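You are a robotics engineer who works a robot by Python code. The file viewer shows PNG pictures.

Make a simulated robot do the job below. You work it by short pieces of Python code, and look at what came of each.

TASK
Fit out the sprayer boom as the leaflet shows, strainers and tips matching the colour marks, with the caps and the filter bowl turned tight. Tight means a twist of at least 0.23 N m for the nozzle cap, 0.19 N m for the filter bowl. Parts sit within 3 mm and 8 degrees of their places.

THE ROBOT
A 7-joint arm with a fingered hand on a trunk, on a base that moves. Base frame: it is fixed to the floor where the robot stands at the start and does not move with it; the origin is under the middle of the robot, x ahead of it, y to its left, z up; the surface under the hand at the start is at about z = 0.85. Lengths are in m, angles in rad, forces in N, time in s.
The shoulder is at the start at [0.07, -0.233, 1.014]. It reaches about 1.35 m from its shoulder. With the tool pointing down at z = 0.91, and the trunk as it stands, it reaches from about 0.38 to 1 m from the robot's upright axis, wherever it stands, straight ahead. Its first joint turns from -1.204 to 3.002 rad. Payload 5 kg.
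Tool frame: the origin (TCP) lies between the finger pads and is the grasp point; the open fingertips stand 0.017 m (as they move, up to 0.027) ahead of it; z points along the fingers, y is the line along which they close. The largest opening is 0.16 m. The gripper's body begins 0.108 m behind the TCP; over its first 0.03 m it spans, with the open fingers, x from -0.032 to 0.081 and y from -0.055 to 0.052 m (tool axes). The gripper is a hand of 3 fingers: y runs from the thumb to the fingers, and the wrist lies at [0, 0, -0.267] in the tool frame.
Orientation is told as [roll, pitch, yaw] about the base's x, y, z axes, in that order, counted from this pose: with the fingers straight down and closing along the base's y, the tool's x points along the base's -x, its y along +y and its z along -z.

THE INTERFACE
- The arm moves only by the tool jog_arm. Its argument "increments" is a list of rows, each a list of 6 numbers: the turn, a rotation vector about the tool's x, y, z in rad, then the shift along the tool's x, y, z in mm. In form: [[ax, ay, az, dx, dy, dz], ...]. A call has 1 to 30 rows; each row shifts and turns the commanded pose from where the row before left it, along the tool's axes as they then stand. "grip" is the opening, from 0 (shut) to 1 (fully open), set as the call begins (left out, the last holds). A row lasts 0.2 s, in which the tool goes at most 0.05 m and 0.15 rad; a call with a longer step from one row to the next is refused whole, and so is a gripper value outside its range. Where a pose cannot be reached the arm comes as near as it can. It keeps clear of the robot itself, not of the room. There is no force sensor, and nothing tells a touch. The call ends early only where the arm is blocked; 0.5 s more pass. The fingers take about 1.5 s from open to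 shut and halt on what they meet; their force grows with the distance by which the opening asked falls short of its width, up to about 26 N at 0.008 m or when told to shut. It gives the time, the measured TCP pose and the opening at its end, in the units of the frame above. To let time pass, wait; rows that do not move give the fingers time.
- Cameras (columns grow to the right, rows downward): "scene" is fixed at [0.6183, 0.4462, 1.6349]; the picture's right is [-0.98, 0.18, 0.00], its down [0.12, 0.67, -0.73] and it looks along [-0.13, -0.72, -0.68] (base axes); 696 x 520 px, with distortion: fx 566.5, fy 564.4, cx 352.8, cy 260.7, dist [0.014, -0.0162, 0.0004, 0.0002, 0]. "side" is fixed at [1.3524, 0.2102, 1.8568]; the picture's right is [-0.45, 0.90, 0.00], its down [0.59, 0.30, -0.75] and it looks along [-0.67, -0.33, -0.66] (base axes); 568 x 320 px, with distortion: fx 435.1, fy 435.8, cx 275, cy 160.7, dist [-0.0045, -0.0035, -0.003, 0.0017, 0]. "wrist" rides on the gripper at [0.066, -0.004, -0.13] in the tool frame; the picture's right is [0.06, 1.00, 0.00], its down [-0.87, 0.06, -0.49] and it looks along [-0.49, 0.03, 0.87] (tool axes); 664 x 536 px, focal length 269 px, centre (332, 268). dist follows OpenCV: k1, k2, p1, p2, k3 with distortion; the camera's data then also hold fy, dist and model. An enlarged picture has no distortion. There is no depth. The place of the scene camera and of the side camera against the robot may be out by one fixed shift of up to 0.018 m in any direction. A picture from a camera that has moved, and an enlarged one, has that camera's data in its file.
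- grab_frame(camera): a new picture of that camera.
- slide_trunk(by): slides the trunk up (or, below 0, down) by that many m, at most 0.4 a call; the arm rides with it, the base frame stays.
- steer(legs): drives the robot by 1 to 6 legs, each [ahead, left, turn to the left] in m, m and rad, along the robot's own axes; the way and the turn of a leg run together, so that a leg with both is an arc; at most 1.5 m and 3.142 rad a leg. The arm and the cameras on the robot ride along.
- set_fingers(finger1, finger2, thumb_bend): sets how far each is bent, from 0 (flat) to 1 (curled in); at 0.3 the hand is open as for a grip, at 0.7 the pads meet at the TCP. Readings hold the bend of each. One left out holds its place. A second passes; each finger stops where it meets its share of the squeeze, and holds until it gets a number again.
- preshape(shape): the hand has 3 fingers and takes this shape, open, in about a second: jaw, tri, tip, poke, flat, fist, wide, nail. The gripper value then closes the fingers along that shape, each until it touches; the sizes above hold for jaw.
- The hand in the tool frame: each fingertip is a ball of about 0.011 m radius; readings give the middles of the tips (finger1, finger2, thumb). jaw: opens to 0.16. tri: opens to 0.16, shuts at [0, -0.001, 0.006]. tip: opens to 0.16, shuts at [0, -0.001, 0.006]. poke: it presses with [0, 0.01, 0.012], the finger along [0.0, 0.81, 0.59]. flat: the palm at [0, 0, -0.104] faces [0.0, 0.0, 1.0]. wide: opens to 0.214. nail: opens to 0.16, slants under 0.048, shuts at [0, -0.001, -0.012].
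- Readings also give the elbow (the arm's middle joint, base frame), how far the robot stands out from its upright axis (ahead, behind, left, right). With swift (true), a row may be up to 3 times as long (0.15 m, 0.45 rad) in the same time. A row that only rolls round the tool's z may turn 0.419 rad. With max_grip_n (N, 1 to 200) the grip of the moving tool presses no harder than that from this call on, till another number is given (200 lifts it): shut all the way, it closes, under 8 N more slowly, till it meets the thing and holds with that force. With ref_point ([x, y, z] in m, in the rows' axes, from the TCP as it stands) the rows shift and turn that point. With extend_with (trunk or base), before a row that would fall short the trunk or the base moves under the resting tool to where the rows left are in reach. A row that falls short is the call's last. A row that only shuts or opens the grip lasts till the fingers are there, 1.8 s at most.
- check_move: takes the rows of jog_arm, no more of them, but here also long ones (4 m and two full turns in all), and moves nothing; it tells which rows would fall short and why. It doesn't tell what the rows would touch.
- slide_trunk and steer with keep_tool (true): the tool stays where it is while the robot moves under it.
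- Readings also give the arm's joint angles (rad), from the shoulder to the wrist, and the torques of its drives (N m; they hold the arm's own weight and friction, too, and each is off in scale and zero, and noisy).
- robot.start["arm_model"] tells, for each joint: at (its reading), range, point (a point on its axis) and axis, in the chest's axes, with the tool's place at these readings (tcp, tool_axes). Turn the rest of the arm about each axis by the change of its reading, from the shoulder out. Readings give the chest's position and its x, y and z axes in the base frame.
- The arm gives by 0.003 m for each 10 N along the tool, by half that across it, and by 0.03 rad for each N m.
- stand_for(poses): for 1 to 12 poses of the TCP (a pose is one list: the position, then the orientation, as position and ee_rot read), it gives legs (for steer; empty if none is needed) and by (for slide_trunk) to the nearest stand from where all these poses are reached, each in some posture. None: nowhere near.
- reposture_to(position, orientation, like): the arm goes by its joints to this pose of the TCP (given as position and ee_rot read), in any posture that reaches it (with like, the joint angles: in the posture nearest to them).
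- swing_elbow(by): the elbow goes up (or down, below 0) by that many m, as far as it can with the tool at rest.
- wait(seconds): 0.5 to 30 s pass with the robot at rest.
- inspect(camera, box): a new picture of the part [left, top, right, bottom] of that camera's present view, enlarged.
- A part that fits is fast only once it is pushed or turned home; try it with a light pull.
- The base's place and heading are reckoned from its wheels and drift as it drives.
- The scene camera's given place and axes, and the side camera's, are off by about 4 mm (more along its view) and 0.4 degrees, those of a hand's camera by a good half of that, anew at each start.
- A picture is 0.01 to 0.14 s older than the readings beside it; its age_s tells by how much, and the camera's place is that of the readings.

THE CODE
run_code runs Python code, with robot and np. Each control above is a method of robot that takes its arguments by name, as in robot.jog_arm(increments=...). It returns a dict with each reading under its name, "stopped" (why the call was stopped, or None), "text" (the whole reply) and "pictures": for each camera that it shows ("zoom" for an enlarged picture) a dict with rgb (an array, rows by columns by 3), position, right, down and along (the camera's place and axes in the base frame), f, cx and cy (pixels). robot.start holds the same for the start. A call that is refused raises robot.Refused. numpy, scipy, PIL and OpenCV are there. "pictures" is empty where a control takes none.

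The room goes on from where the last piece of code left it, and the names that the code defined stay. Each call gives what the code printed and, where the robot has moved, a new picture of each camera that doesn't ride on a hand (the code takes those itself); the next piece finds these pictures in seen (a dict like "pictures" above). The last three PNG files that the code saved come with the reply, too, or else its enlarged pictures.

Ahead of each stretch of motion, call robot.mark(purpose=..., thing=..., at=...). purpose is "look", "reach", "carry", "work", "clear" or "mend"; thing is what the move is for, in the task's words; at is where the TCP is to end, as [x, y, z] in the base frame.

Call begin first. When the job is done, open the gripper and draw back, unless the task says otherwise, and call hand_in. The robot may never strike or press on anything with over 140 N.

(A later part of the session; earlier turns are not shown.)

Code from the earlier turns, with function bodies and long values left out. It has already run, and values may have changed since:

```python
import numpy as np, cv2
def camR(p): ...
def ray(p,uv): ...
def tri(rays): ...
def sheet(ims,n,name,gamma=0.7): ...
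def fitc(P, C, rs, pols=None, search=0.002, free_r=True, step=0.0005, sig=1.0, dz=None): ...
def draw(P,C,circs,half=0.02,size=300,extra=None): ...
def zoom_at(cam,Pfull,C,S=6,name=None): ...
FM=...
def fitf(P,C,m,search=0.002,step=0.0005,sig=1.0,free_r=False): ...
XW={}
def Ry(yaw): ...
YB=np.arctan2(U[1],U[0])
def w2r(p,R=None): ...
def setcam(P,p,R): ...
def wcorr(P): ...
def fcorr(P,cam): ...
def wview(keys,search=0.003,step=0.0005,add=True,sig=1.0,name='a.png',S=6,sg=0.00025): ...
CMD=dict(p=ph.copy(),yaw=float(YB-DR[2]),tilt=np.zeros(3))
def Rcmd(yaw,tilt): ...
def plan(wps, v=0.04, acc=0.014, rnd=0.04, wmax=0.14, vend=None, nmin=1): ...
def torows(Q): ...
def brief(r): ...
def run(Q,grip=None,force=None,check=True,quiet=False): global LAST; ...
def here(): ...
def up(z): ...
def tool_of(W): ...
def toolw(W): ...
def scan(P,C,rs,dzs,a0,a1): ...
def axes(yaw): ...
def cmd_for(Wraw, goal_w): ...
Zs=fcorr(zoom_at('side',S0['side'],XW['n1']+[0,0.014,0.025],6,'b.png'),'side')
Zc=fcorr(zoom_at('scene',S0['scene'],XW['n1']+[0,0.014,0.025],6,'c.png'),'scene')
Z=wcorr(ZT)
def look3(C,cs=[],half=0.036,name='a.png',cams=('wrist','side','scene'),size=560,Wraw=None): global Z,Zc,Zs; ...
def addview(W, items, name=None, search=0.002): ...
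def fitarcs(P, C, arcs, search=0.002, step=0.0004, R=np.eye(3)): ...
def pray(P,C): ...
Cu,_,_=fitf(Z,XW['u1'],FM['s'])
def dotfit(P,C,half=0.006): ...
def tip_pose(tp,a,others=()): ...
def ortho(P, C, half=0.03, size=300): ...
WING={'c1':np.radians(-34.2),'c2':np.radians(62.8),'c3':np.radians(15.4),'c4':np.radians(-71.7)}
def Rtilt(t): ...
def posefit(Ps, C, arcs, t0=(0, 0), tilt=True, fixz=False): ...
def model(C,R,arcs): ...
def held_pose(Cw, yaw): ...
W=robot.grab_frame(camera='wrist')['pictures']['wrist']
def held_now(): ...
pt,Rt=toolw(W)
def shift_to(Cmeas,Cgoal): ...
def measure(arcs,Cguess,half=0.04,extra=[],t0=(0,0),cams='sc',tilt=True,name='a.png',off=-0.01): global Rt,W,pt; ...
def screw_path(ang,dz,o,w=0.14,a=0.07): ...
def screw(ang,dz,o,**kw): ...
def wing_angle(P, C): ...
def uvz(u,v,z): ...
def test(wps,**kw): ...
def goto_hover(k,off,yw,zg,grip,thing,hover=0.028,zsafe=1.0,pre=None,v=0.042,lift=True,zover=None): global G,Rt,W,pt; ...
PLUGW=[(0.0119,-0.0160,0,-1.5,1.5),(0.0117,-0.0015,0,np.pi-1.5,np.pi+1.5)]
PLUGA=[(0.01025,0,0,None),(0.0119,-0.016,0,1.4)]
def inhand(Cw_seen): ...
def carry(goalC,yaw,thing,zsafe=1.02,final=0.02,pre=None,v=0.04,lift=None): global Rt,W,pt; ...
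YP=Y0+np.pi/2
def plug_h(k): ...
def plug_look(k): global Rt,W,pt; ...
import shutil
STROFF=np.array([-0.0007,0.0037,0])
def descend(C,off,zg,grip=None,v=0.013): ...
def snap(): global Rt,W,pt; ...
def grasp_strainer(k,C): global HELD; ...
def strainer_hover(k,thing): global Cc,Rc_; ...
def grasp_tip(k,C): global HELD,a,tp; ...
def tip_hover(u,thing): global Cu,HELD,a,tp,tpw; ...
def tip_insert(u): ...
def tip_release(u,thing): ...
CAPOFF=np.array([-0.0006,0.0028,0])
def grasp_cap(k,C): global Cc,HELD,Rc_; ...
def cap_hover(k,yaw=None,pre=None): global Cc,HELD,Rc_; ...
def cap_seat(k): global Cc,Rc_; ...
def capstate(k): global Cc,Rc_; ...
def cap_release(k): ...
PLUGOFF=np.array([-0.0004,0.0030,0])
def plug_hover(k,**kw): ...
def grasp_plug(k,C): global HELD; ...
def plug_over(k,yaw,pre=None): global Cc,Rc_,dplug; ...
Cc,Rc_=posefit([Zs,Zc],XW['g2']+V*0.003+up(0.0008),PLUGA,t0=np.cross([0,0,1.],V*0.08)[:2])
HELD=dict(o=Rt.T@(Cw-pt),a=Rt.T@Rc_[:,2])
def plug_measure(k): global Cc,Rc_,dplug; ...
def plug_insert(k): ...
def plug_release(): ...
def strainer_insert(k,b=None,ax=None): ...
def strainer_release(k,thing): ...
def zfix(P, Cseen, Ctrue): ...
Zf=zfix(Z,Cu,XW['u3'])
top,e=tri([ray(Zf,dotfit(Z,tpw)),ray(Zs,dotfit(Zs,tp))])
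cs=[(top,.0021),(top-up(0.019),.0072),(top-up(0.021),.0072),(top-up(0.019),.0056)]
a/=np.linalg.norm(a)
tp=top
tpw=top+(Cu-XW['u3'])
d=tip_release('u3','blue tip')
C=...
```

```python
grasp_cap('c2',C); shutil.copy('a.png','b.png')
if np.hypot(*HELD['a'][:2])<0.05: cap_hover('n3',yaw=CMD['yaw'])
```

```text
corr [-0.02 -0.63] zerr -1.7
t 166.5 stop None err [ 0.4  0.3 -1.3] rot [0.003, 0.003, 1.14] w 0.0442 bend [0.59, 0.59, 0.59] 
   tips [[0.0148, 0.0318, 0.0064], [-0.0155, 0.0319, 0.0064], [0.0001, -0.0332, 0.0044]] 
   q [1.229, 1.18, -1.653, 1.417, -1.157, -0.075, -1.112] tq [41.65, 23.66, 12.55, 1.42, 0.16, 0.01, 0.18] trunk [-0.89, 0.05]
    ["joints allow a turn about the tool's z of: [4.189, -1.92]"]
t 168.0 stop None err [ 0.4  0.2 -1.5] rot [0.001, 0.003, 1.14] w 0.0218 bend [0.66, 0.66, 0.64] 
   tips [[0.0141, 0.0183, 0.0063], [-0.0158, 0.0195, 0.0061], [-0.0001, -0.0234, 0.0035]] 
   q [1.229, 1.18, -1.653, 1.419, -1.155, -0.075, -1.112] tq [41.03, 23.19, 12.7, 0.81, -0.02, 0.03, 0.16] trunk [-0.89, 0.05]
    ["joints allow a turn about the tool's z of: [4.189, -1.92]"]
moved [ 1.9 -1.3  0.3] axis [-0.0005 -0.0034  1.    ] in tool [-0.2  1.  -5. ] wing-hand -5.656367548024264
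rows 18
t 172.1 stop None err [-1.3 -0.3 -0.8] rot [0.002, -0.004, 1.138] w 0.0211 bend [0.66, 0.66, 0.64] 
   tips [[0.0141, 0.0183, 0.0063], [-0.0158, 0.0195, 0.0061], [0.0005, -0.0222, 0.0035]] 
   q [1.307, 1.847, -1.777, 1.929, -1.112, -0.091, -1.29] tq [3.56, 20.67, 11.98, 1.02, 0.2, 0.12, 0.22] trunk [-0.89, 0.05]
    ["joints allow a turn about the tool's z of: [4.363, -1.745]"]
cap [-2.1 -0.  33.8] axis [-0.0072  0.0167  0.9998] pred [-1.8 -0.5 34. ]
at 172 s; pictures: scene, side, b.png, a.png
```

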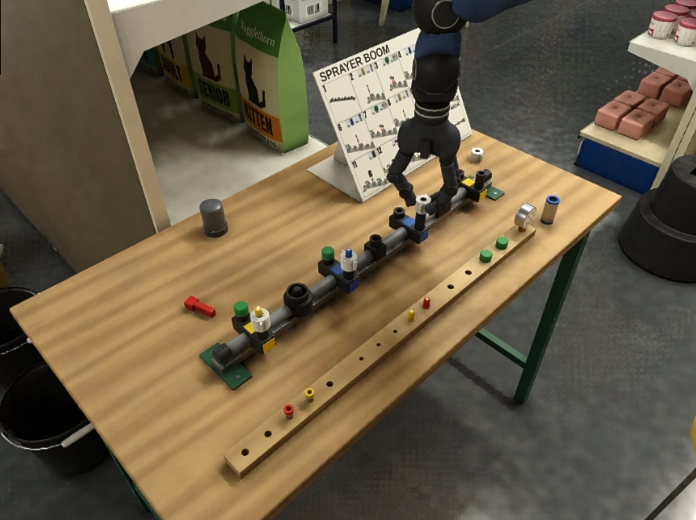

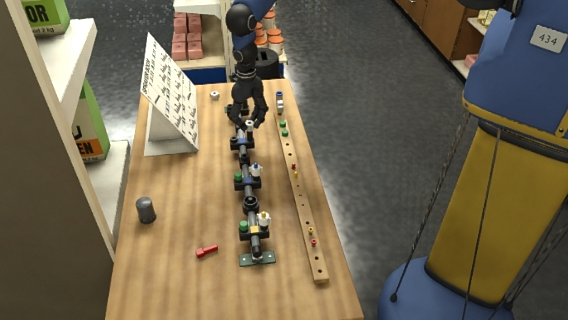

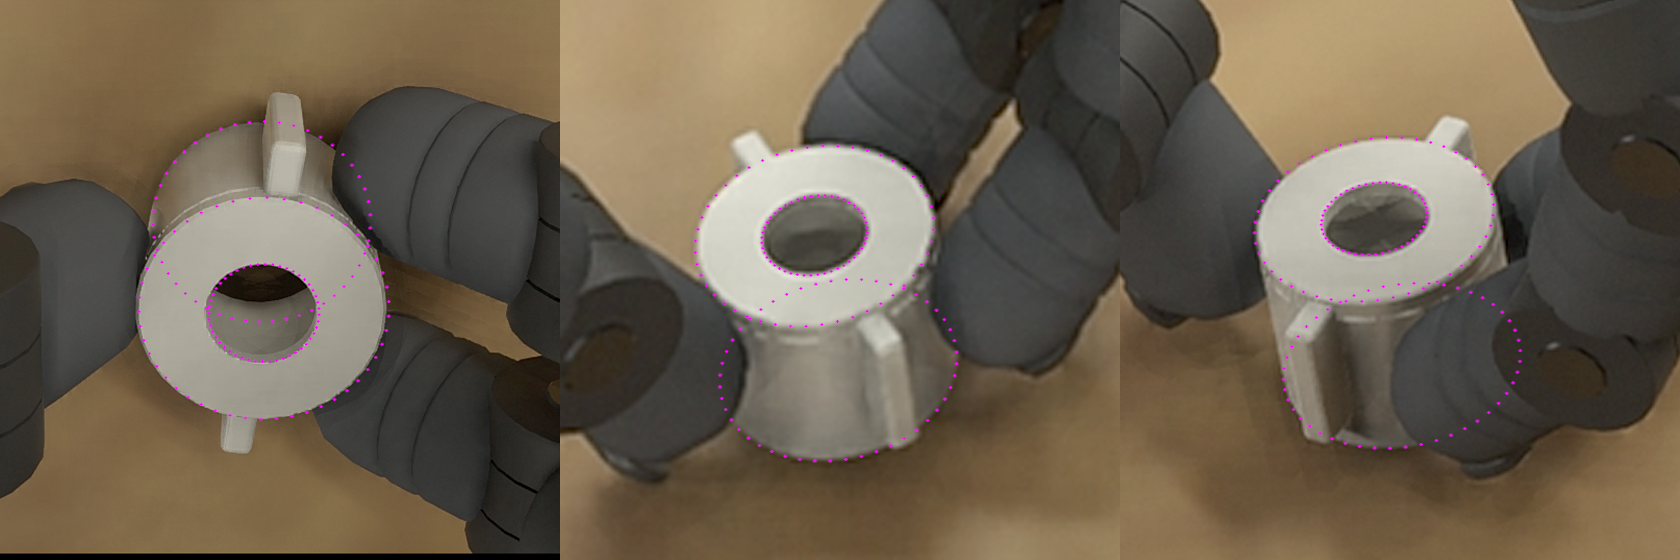

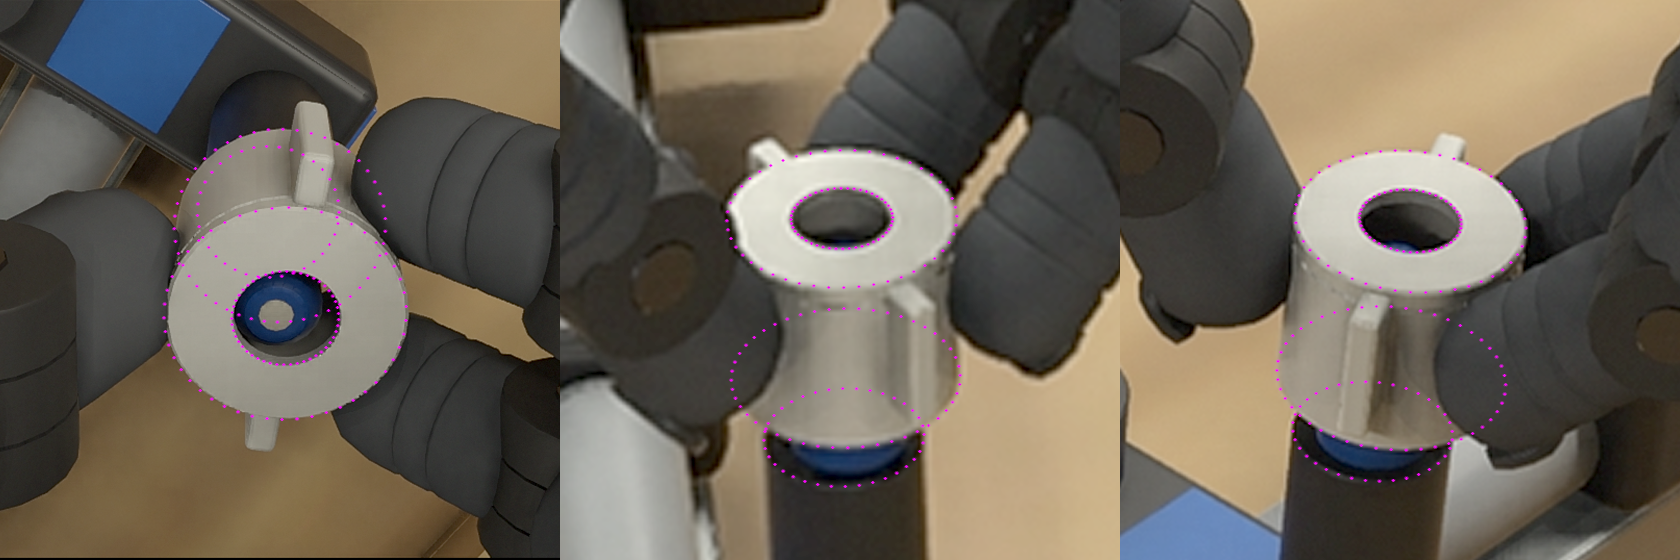

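```python
def cap_seat(k,bias=(0,0)):
    global Cc,Rc_
    b=Cc-Rc_[:,2]*0.018; c=CMD['p']+np.r_[(XW[k]-b)[:2]+bias,XW[k][2]+0.0143-Cc[2]]
    Q=plan([(c+up(0.0175),CMD['yaw']),(c,CMD['yaw'])],v=0.006,acc=0.004,rnd=0.001)
    run(Q); capstate(k)
cap_seat('n3',(0,0.0002))
```

```text
t 173.3 stop None err [-1.5  0.1  0.8] rot [0.002, -0.004, 1.138] w 0.0209 bend [0.66, 0.66, 0.64] 
   tips [[0.0141, 0.0183, 0.0063], [-0.0158, 0.0195, 0.0061], [0.0005, -0.0222, 0.0035]] 
   q [1.29, 1.827, -1.803, 1.911, -1.07, -0.096, -1.29] tq [3.34, 20.33, 10.83, 1.24, 0.67, -0.03, 0.13] trunk [-0.894, 0.046]
    ["joints allow a turn about the tool's z of: [4.363, -1.745]"]
cap [-0.   0.  15.7] in tool [-0.4  1.7 -4.6] wing 58.5 side 58.5 hand 65.2 cmd 65.1 wing-hand -6.7
at 173 s; pictures: scene, side, a.png
```

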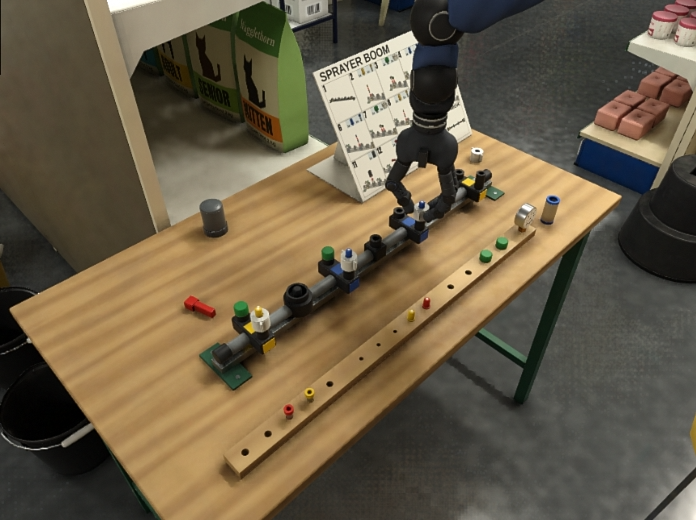

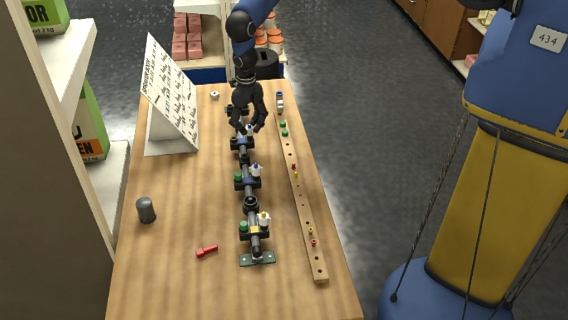

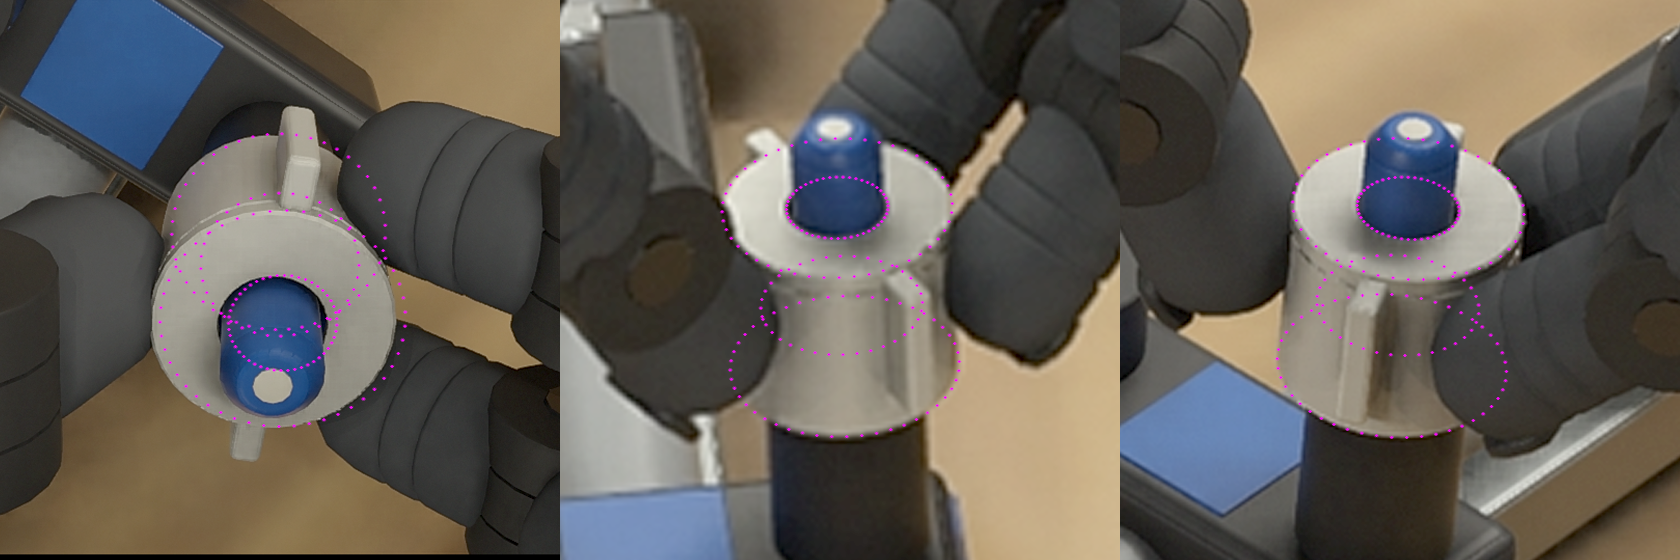

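```python
robot.mark(purpose='work',thing='nozzle cap',at=list(map(float,CMD['p']-up(0.0025))))
screw(np.radians(122),-0.0018,np.array([-0.0005,0.0021,-0.004]),grip=0,force=200)
capstate('n3')
```

```text
t 175.7 stop None err [-3.2  0.2 -0.2] rot [0.003, 0.001, -0.984] w 0.0199 bend [0.69, 0.65, 0.65] 
   tips [[0.0151, 0.0135, 0.0044], [-0.0146, 0.0213, 0.0069], [-0.0001, -0.021, 0.0037]] 
   q [1.332, 1.848, -1.813, 1.929, -1.103, -0.099, 0.829] tq [6.42, 17.43, 15.82, -0.71, 2.81, -1.36, 0.66] trunk [-0.894, 0.046]
    ["joints allow a turn about the tool's z of: [2.094, -3.84]"]
cap [-0.  -0.1 13.5] in tool [-4.   1.7 -5.4] wing 148.5 side 42.0 hand -56.4 cmd -56.9 wing-hand 24.9
at 176 s; pictures: scene, side, a.png
```

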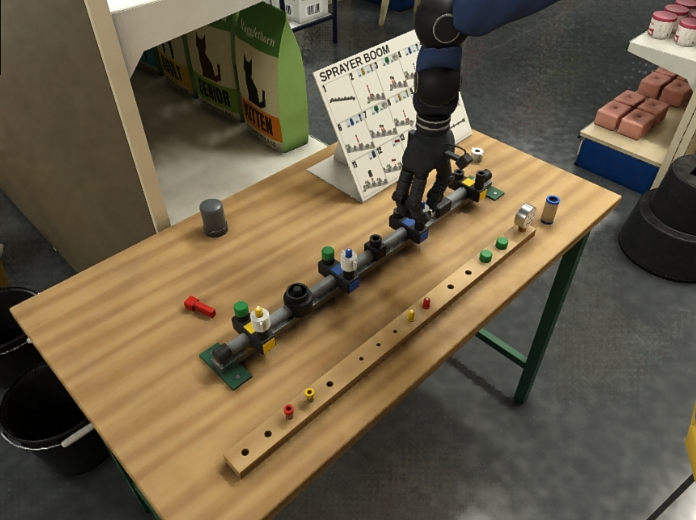

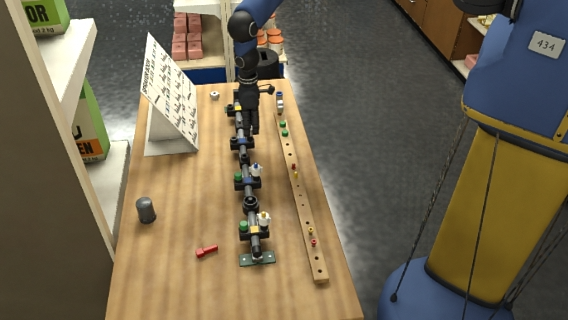

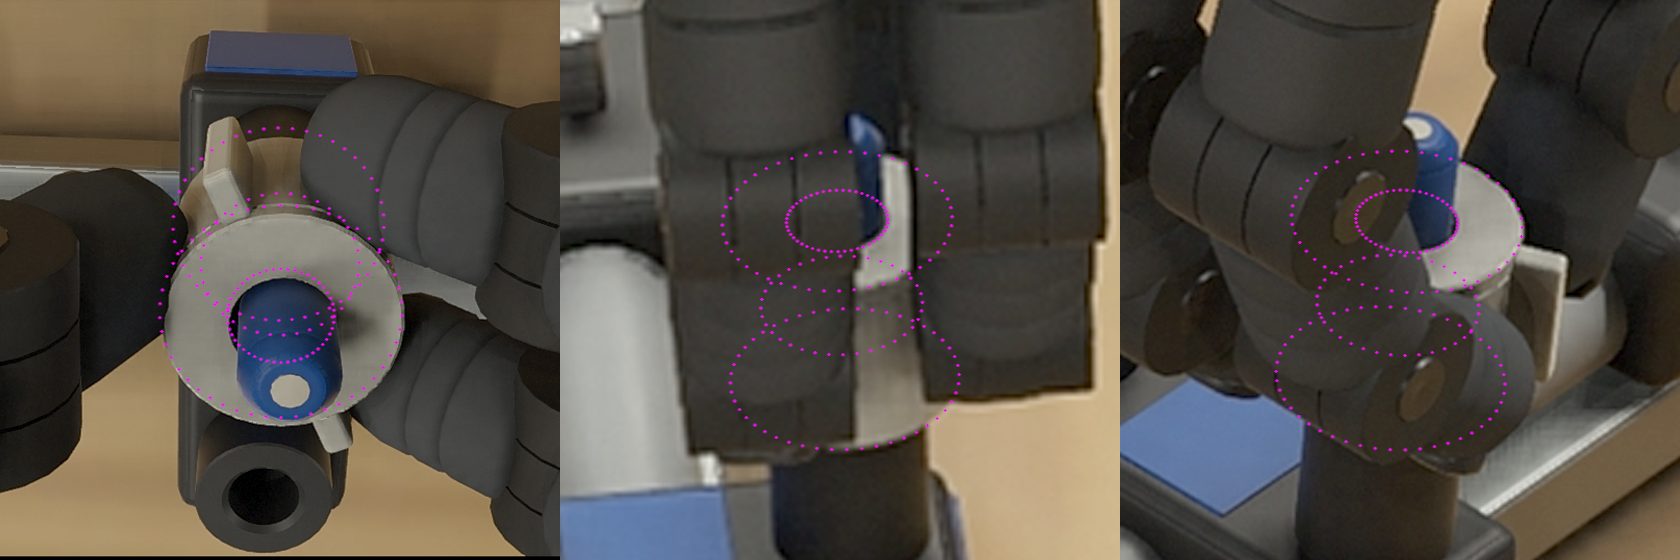

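```python
cap_release('n3')
C=plug_hover('g3')
```

```text
t 177.2 stop None err [-0.2 -1.1 -0.3] rot [0.004, 0.002, -0.99] w 0.0478 bend [0.58, 0.58, 0.58] 
   tips [[0.0152, 0.0345, 0.0058], [-0.0148, 0.034, 0.0061], [0.0002, -0.0369, 0.0049]] 
   q [1.333, 1.847, -1.812, 1.925, -1.103, -0.101, 0.836] tq [2.6, 18.81, 12.58, 1.67, 0.25, -0.04, 0.12] trunk [-0.88, 0.06]
    ["joints allow a turn about the tool's z of: [2.094, -3.84]"]
cap [-0.4 -1.2 12.8] in tool [-1.4  0.5 -4.4] wing 148.0 side 26.5 hand -56.7 cmd -56.9 wing-hand 24.7
rows 17
t 181.7 stop None err [-1.6 -0.9  0.3] rot [0.003, 0.003, 0.603] w 0.0391 bend [0.6, 0.6, 0.6] 
   tips [[0.015, 0.0304, 0.0058], [-0.0154, 0.03, 0.0061], [-0.0003, -0.032, 0.0046]] 
   q [1.192, 1.99, -1.927, 2.101, -0.878, -0.201, -0.794] tq [-6.76, 26.76, 9.58, 2.62, 0.03, 0.02, 0.27] trunk [-0.888, 0.052]
    ["joints allow a turn about the tool's z of: [3.84, -2.269]"]
seen-model [-0.32 -0.6   0.  ] in tool [-2.2   2.68 27.74] tool-goal [-1.91 -1.42 25.63]
outline [-0.66 -0.84  0.  ] [-1.78  2.67 27.74]
at 182 s; pictures: scene, side, b.png, a.png
```

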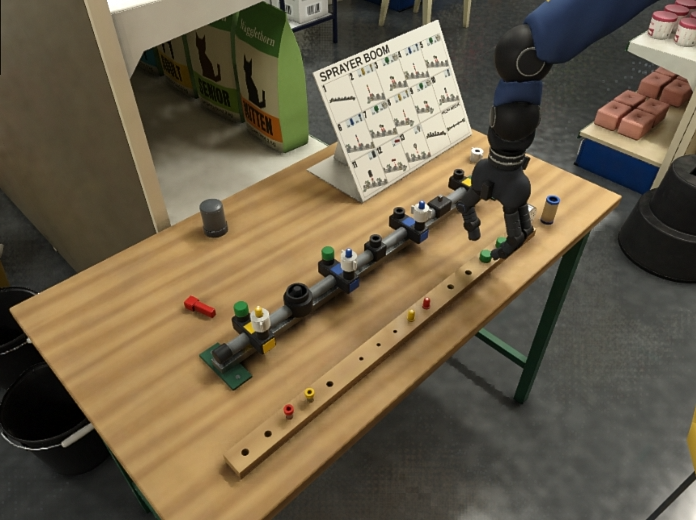

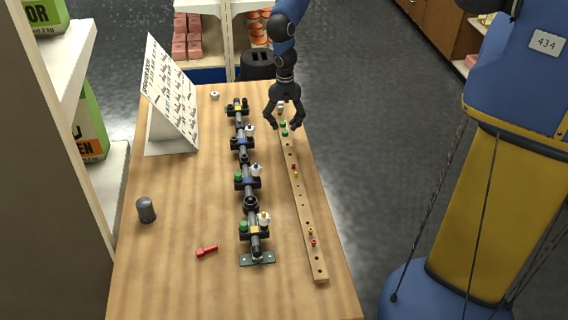

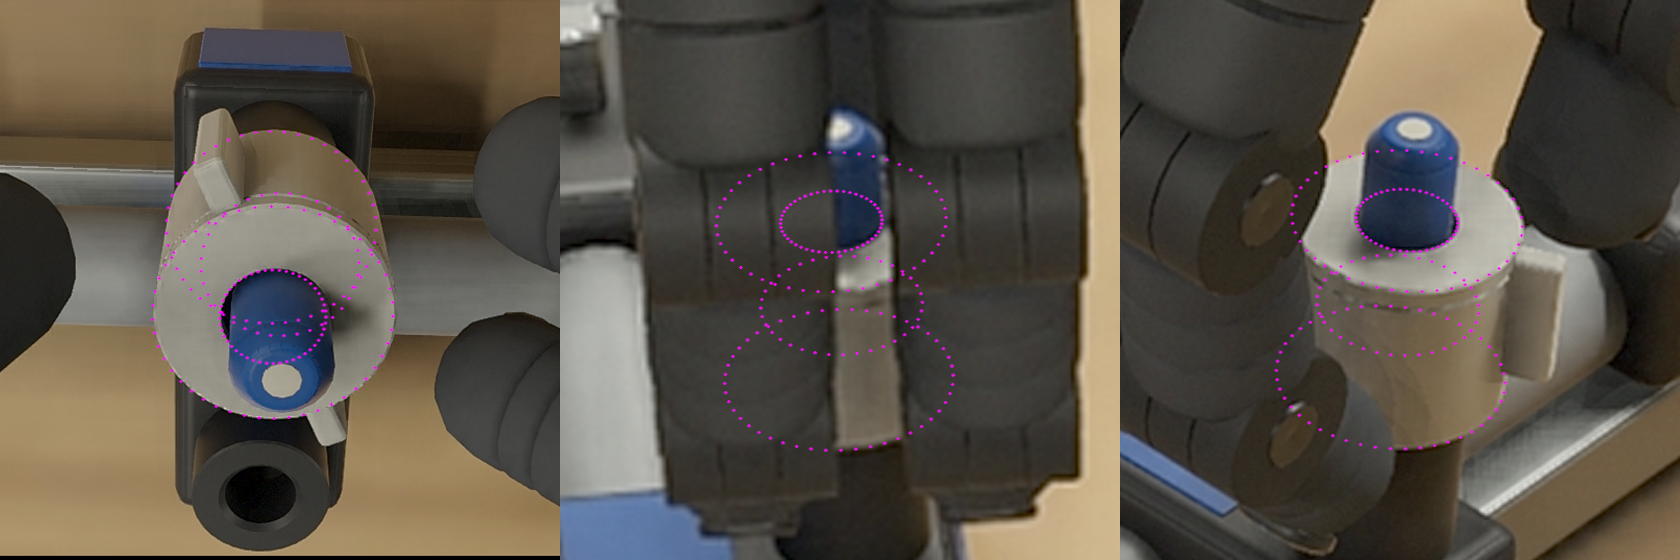

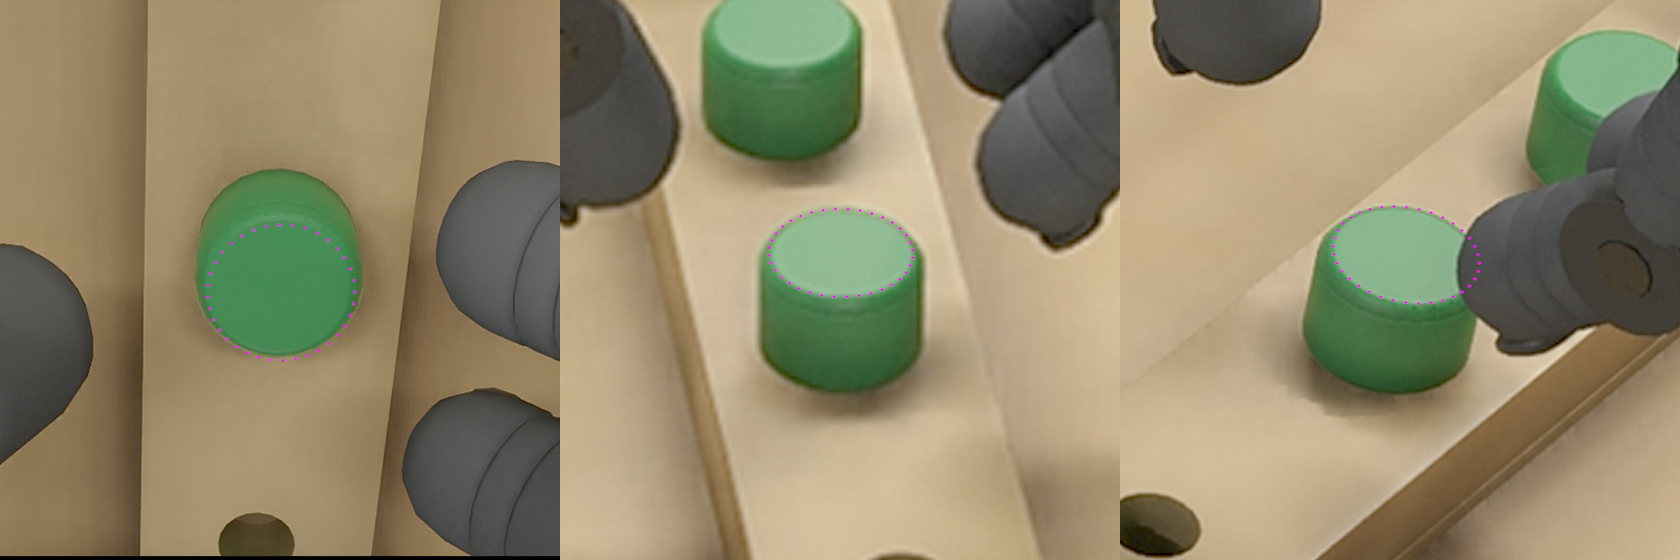

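```python
def resect(items):
    # items: (known point, kind); gives the hand camera's true place minus its stated one
    Wc=wcorr(W); rs=[]
    for Xk,kind in items:
        d=np.dot(Xk-Wc['position'],Wc['along']); P=wcorr(zoom_at('wrist',Wc,Xk,float(np.clip(536/(2*0.022*269/d),1.5,6))))
        if kind=='plug': C=fitarcs(P,Xk,PLUGW,0.003)
        elif kind=='hole': C=fitc(P,Xk,[0.006],[1],0.003,False)[0]
        else: C=fitf(P,Xk,FM[kind],0.003)[0]
        rs.append((Xk,pray(P,C)[1]))
    c,e=tri(rs); print('camera offset',np.round((c-Wc['position'])*1000,2),np.round(np.array(e)*1000,2)); return c-Wc['position']
hole=lambda k:np.r_[XW[k][:2],0.8705]
dc=resect([(XW['g3'],'plug'),(XW['g4'],'plug'),(hole('g2'),'hole'),(hole('g1'),'hole')])
print('true tool z - cmd',(pt[2]+dc[2]-CMD['p'][2])*1000)
```

```text
camera offset [0.25 0.51 1.31] [0.09 0.04 0.24 0.18]
true tool z - cmd -1.0620158565008975
at 182 s; pictures: 659_zoom.png, 660_zoom.png, 661_zoom.png
```

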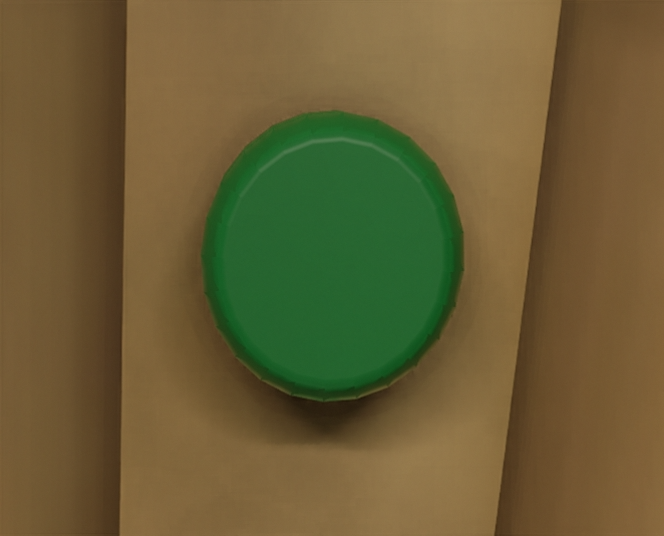

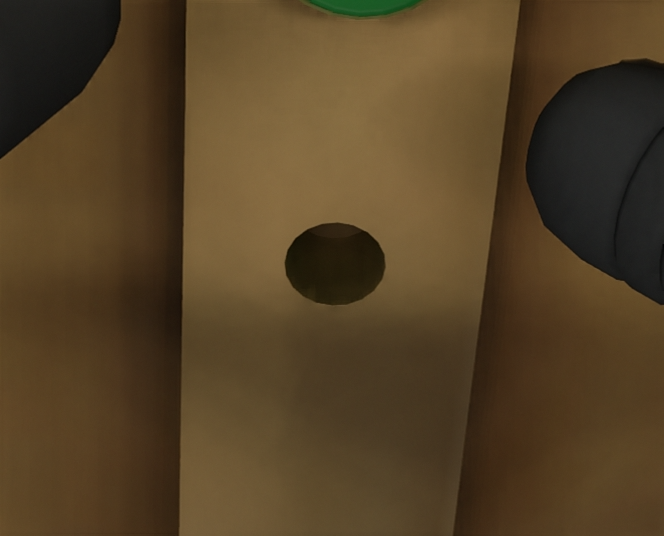

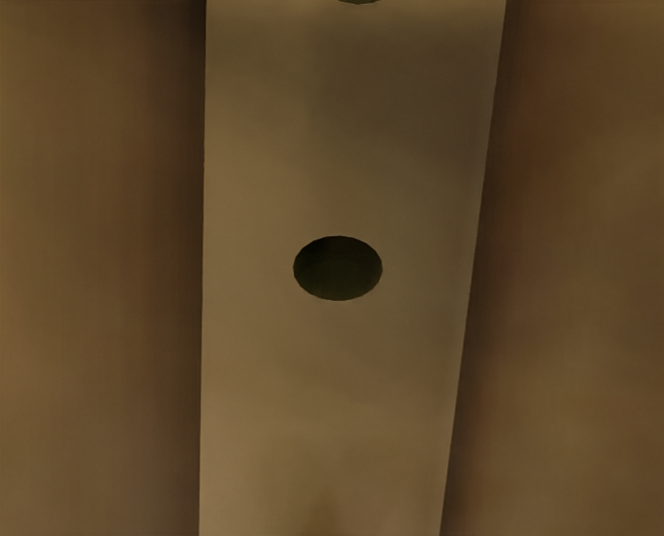

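```python
def descend_true(Xk,dc,off,zg,grip=None,v=0.013):
    goal=Xk-Ry(CMD['yaw'])@off; goal[2]=zg; c=CMD['p']+(goal-(pt+dc)); print('corr',np.round((c-CMD['p'])*1000,2))
    mid=c.copy(); mid[2]=CMD['p'][2]*0.55+c[2]*0.45
    run(plan([(mid,CMD['yaw']),(c,CMD['yaw'])],v=v,acc=0.008,rnd=0.005),grip=grip)
def grasp_plug(k,dc):
    global HELD
    descend_true(XW[k],dc,PLUGOFF,0.8893)
    run(here(),grip=0,force=12); snap(); look3(XW[k]-up(0.005),[(XW[k],.01025)],0.03,'b.png')
    C=fitarcs(Z,XW[k]+up(0.0005),PLUGW,0.003); o=Rt.T@(C-pt); print('in tool',np.round(o*1000,1))
    C2,R2=posefit([Zs,Zc],XW[k]+up(0.0005),PLUGA); print('moved',np.round(Ry(YB).T@(C2-XW[k])*1000,1),Ry(YB).T@R2[:,2])
    HELD=dict(o=o,a=np.array([0,0,-1.])); return np.linalg.norm((C2-XW[k])[:2])
e=grasp_plug('g3',dc)
if e<0.0016: carry(XW['p3']+up(0.038),YP,'green plug',zsafe=1.025); plug_measure('p3')
```

```text
corr [  1.66   0.9  -26.34]
t 183.1 stop None err [ 0.3  0.8 -1. ] rot [0.003, -0.001, 0.608] w 0.0391 bend [0.6, 0.6, 0.6] 
   tips [[0.015, 0.0304, 0.0058], [-0.0154, 0.03, 0.0061], [-0.0003, -0.032, 0.0046]] 
   q [1.18, 1.95, -1.977, 2.072, -0.812, -0.215, -0.805] tq [-6.44, 29.76, 9.15, 2.66, -0.04, -0.07, 0.03] trunk [-0.884, 0.056]
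    ["joints allow a turn about the tool's z of: [3.84, -2.269]"]
t 185.0 stop None err [ 0.   0.3 -1. ] rot [0.003, -0.001, 0.608] w 0.0119 bend [0.66, 0.67, 0.67] 
   tips [[0.015, 0.0179, 0.0066], [-0.0147, 0.0173, 0.0061], [0.0005, -0.0168, 0.0051]] 
   q [1.18, 1.95, -1.977, 2.072, -0.812, -0.213, -0.805] tq [-5.47, 28.64, 9.22, 2.92, 0.18, 0.18, 0.23] trunk [-0.884, 0.056]
    ["joints allow a turn about the tool's z of: [3.84, -2.269]"]
in tool [0.3 3.4 1.3]
moved [-0.3  0.4 -0.7] [ 0.0012  0.0106 -0.9999]
rows 19
t 189.4 stop None err [-0.3 -0.3 -1.7] rot [-0.002, 0.001, 2.176] w 0.0127 bend [0.66, 0.67, 0.67] 
   tips [[0.0143, 0.0183, 0.0065], [-0.0153, 0.0152, 0.0068], [0.0005, -0.0168, 0.0051]] 
   q [0.991, 1.768, -1.522, 1.81, -1.037, -0.019, -2.337] tq [9.32, 43.59, 12.5, 0.45, 0.23, -0.01, 0.19] trunk [-0.891, 0.049]
    ["joints allow a turn about the tool's z of: [5.411, -0.524]"]
wrist [-0.4 -0.8 35.5] scene head [-0.9 -2.4 35.5] scene spigot [-0.3 -1.5 35.5] tri [-0.3 -1.1 36.4] 0.21
aim error [ 0.  -0.5 36.4]
at 189 s; pictures: scene, side, b.png, a.png
```

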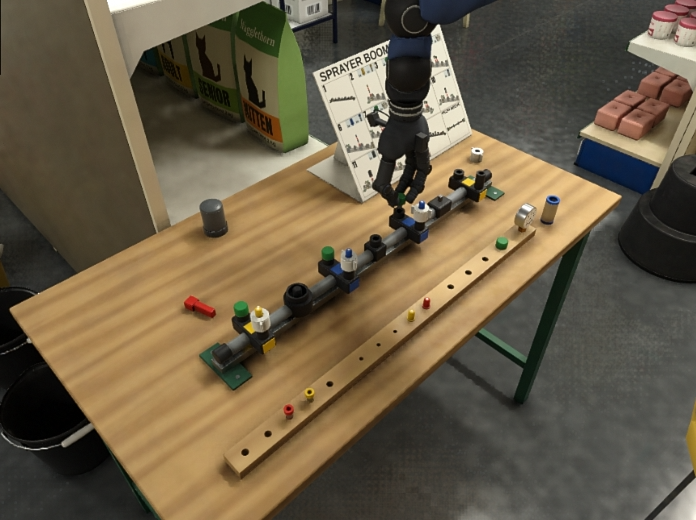

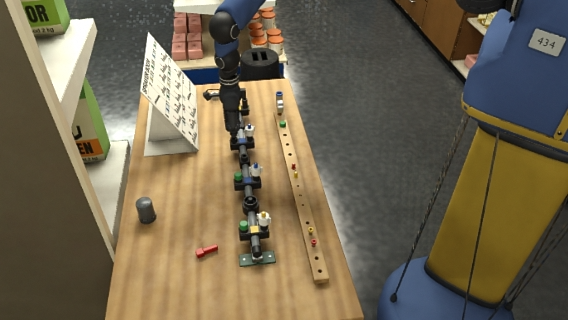

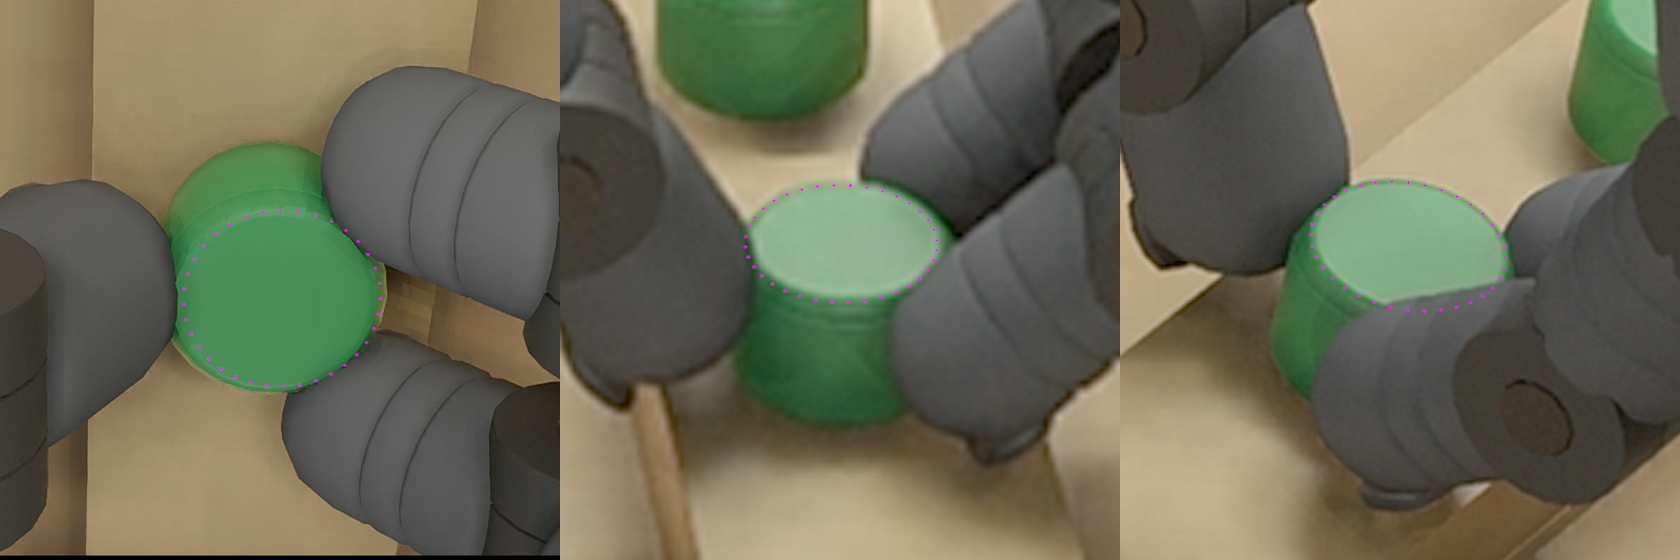

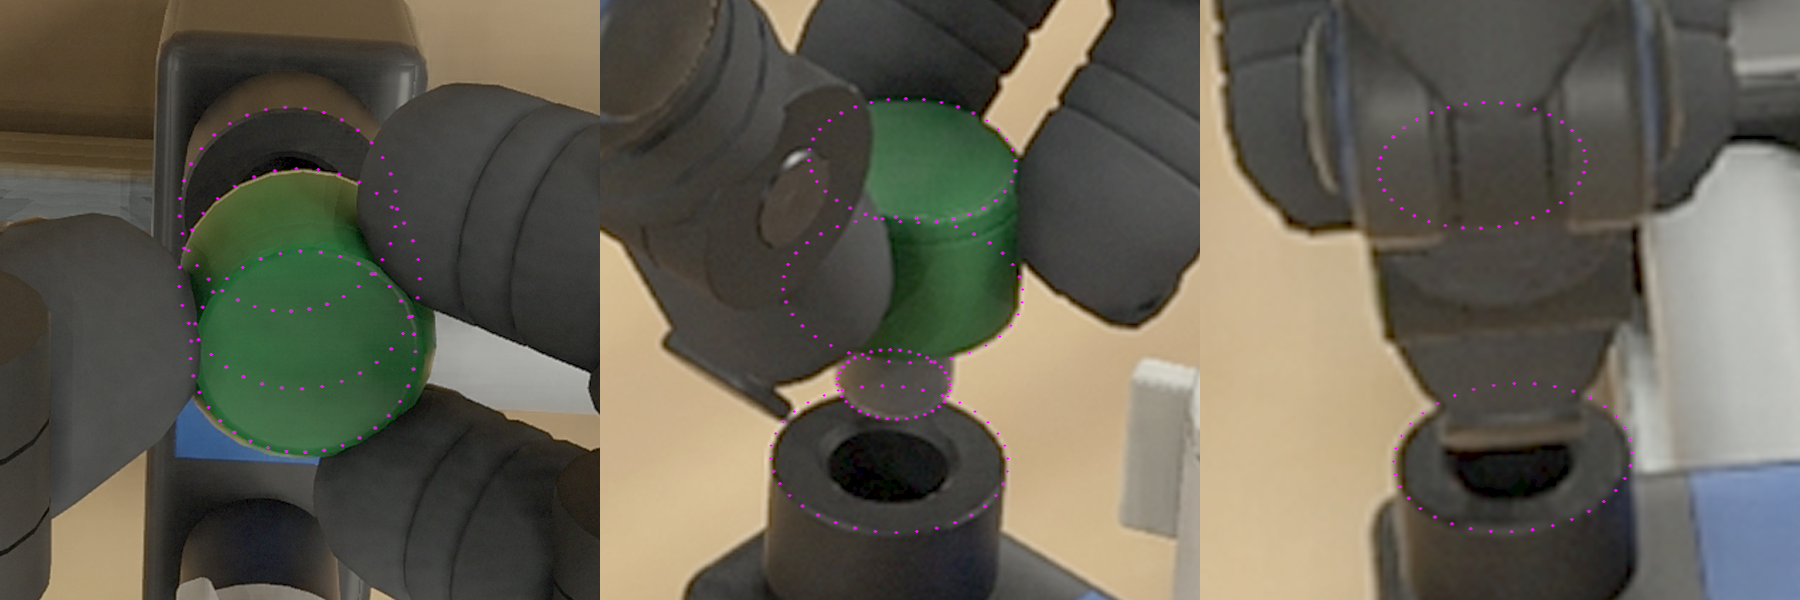

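```python
dplug[:2]=[-0.0002,-0.0006]
seat=plug_insert('p3')
```

```text
t 191.9 stop None err [0.4 0.2 6.1] rot [0.0, 0.004, 2.174] w 0.0143 bend [0.67, 0.68, 0.67] 
   tips [[0.0152, 0.0163, 0.005], [-0.0152, 0.0155, 0.0048], [0.0, -0.017, 0.0039]] 
   q [0.965, 1.744, -1.545, 1.785, -0.991, -0.026, -2.339] tq [5.13, 35.55, 7.6, -1.23, 1.69, -0.61, 0.13] trunk [-0.886, 0.054]
    ["joints allow a turn about the tool's z of: [5.411, -0.524]"]
gap mm 0.0
at 192 s; pictures: scene, side, a.png
```

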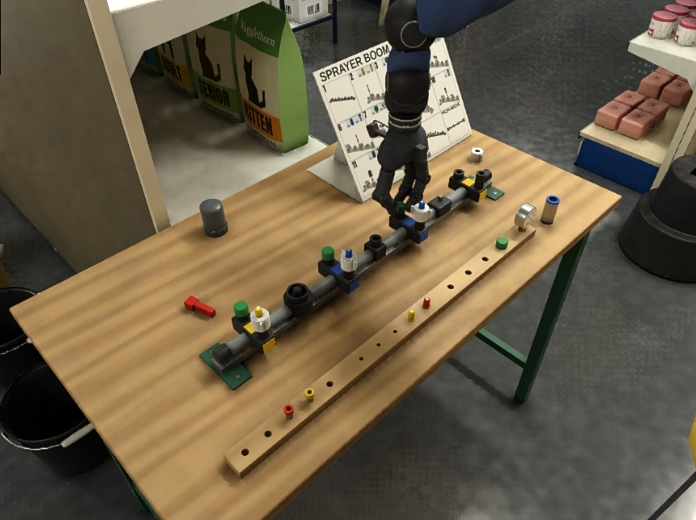

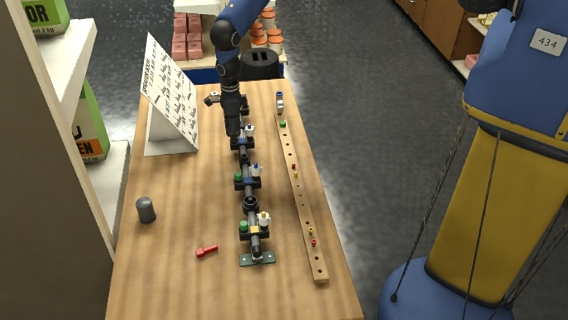

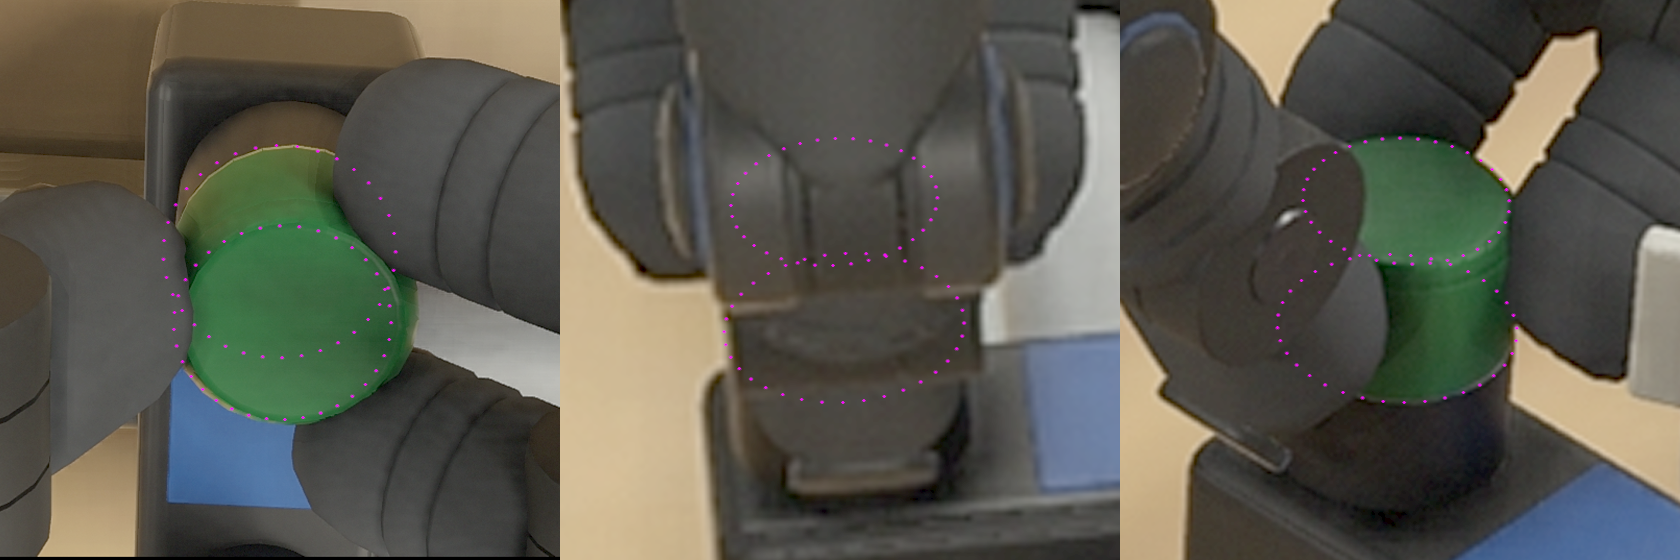

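```python
plug_release()
C=goto_hover('s4',STROFF,YB,0.8945,None,'yellow strainer',hover=0.025,zsafe=1.012,zover=0.99)
dc=resect([(XW['s4'],'s'),(XW['s3'],'s'),(hole('s5'),'hole'),(hole('s2'),'hole')]); print('true in tool',np.round(Rt.T@(XW['s4']-pt-dc)*1000,2))
shutil.copy('a.png','b.png')
```

```text
rows 19
t 198.6 stop None err [-1.  -1.   0.4] rot [0.001, -0.002, 0.612] w 0.0369 bend [0.61, 0.61, 0.61] 
   tips [[0.0146, 0.0288, 0.0055], [-0.0151, 0.0286, 0.0055], [0.0009, -0.0298, 0.0054]] 
   q [1.197, 1.169, -1.635, 2.136, -1.295, -0.342, 0.108] tq [34.49, 20.54, 11.81, 6.53, 0.16, -0.01, 0.08] trunk [-0.886, 0.054]
    ["joints allow a turn about the tool's z of: [2.793, -3.142]"]
seen-model [ 0.7  -0.13  0.  ] in tool [-1.45  3.27 26.42] tool-goal [-0.13 -0.3  24.95]
camera offset [-0.84 -0.01 -0.25] [0.26 0.21 0.19 0.33]
true in tool [-1.65  3.31 26.17]
at 199 s; pictures: scene, side, a.png, b.png
```

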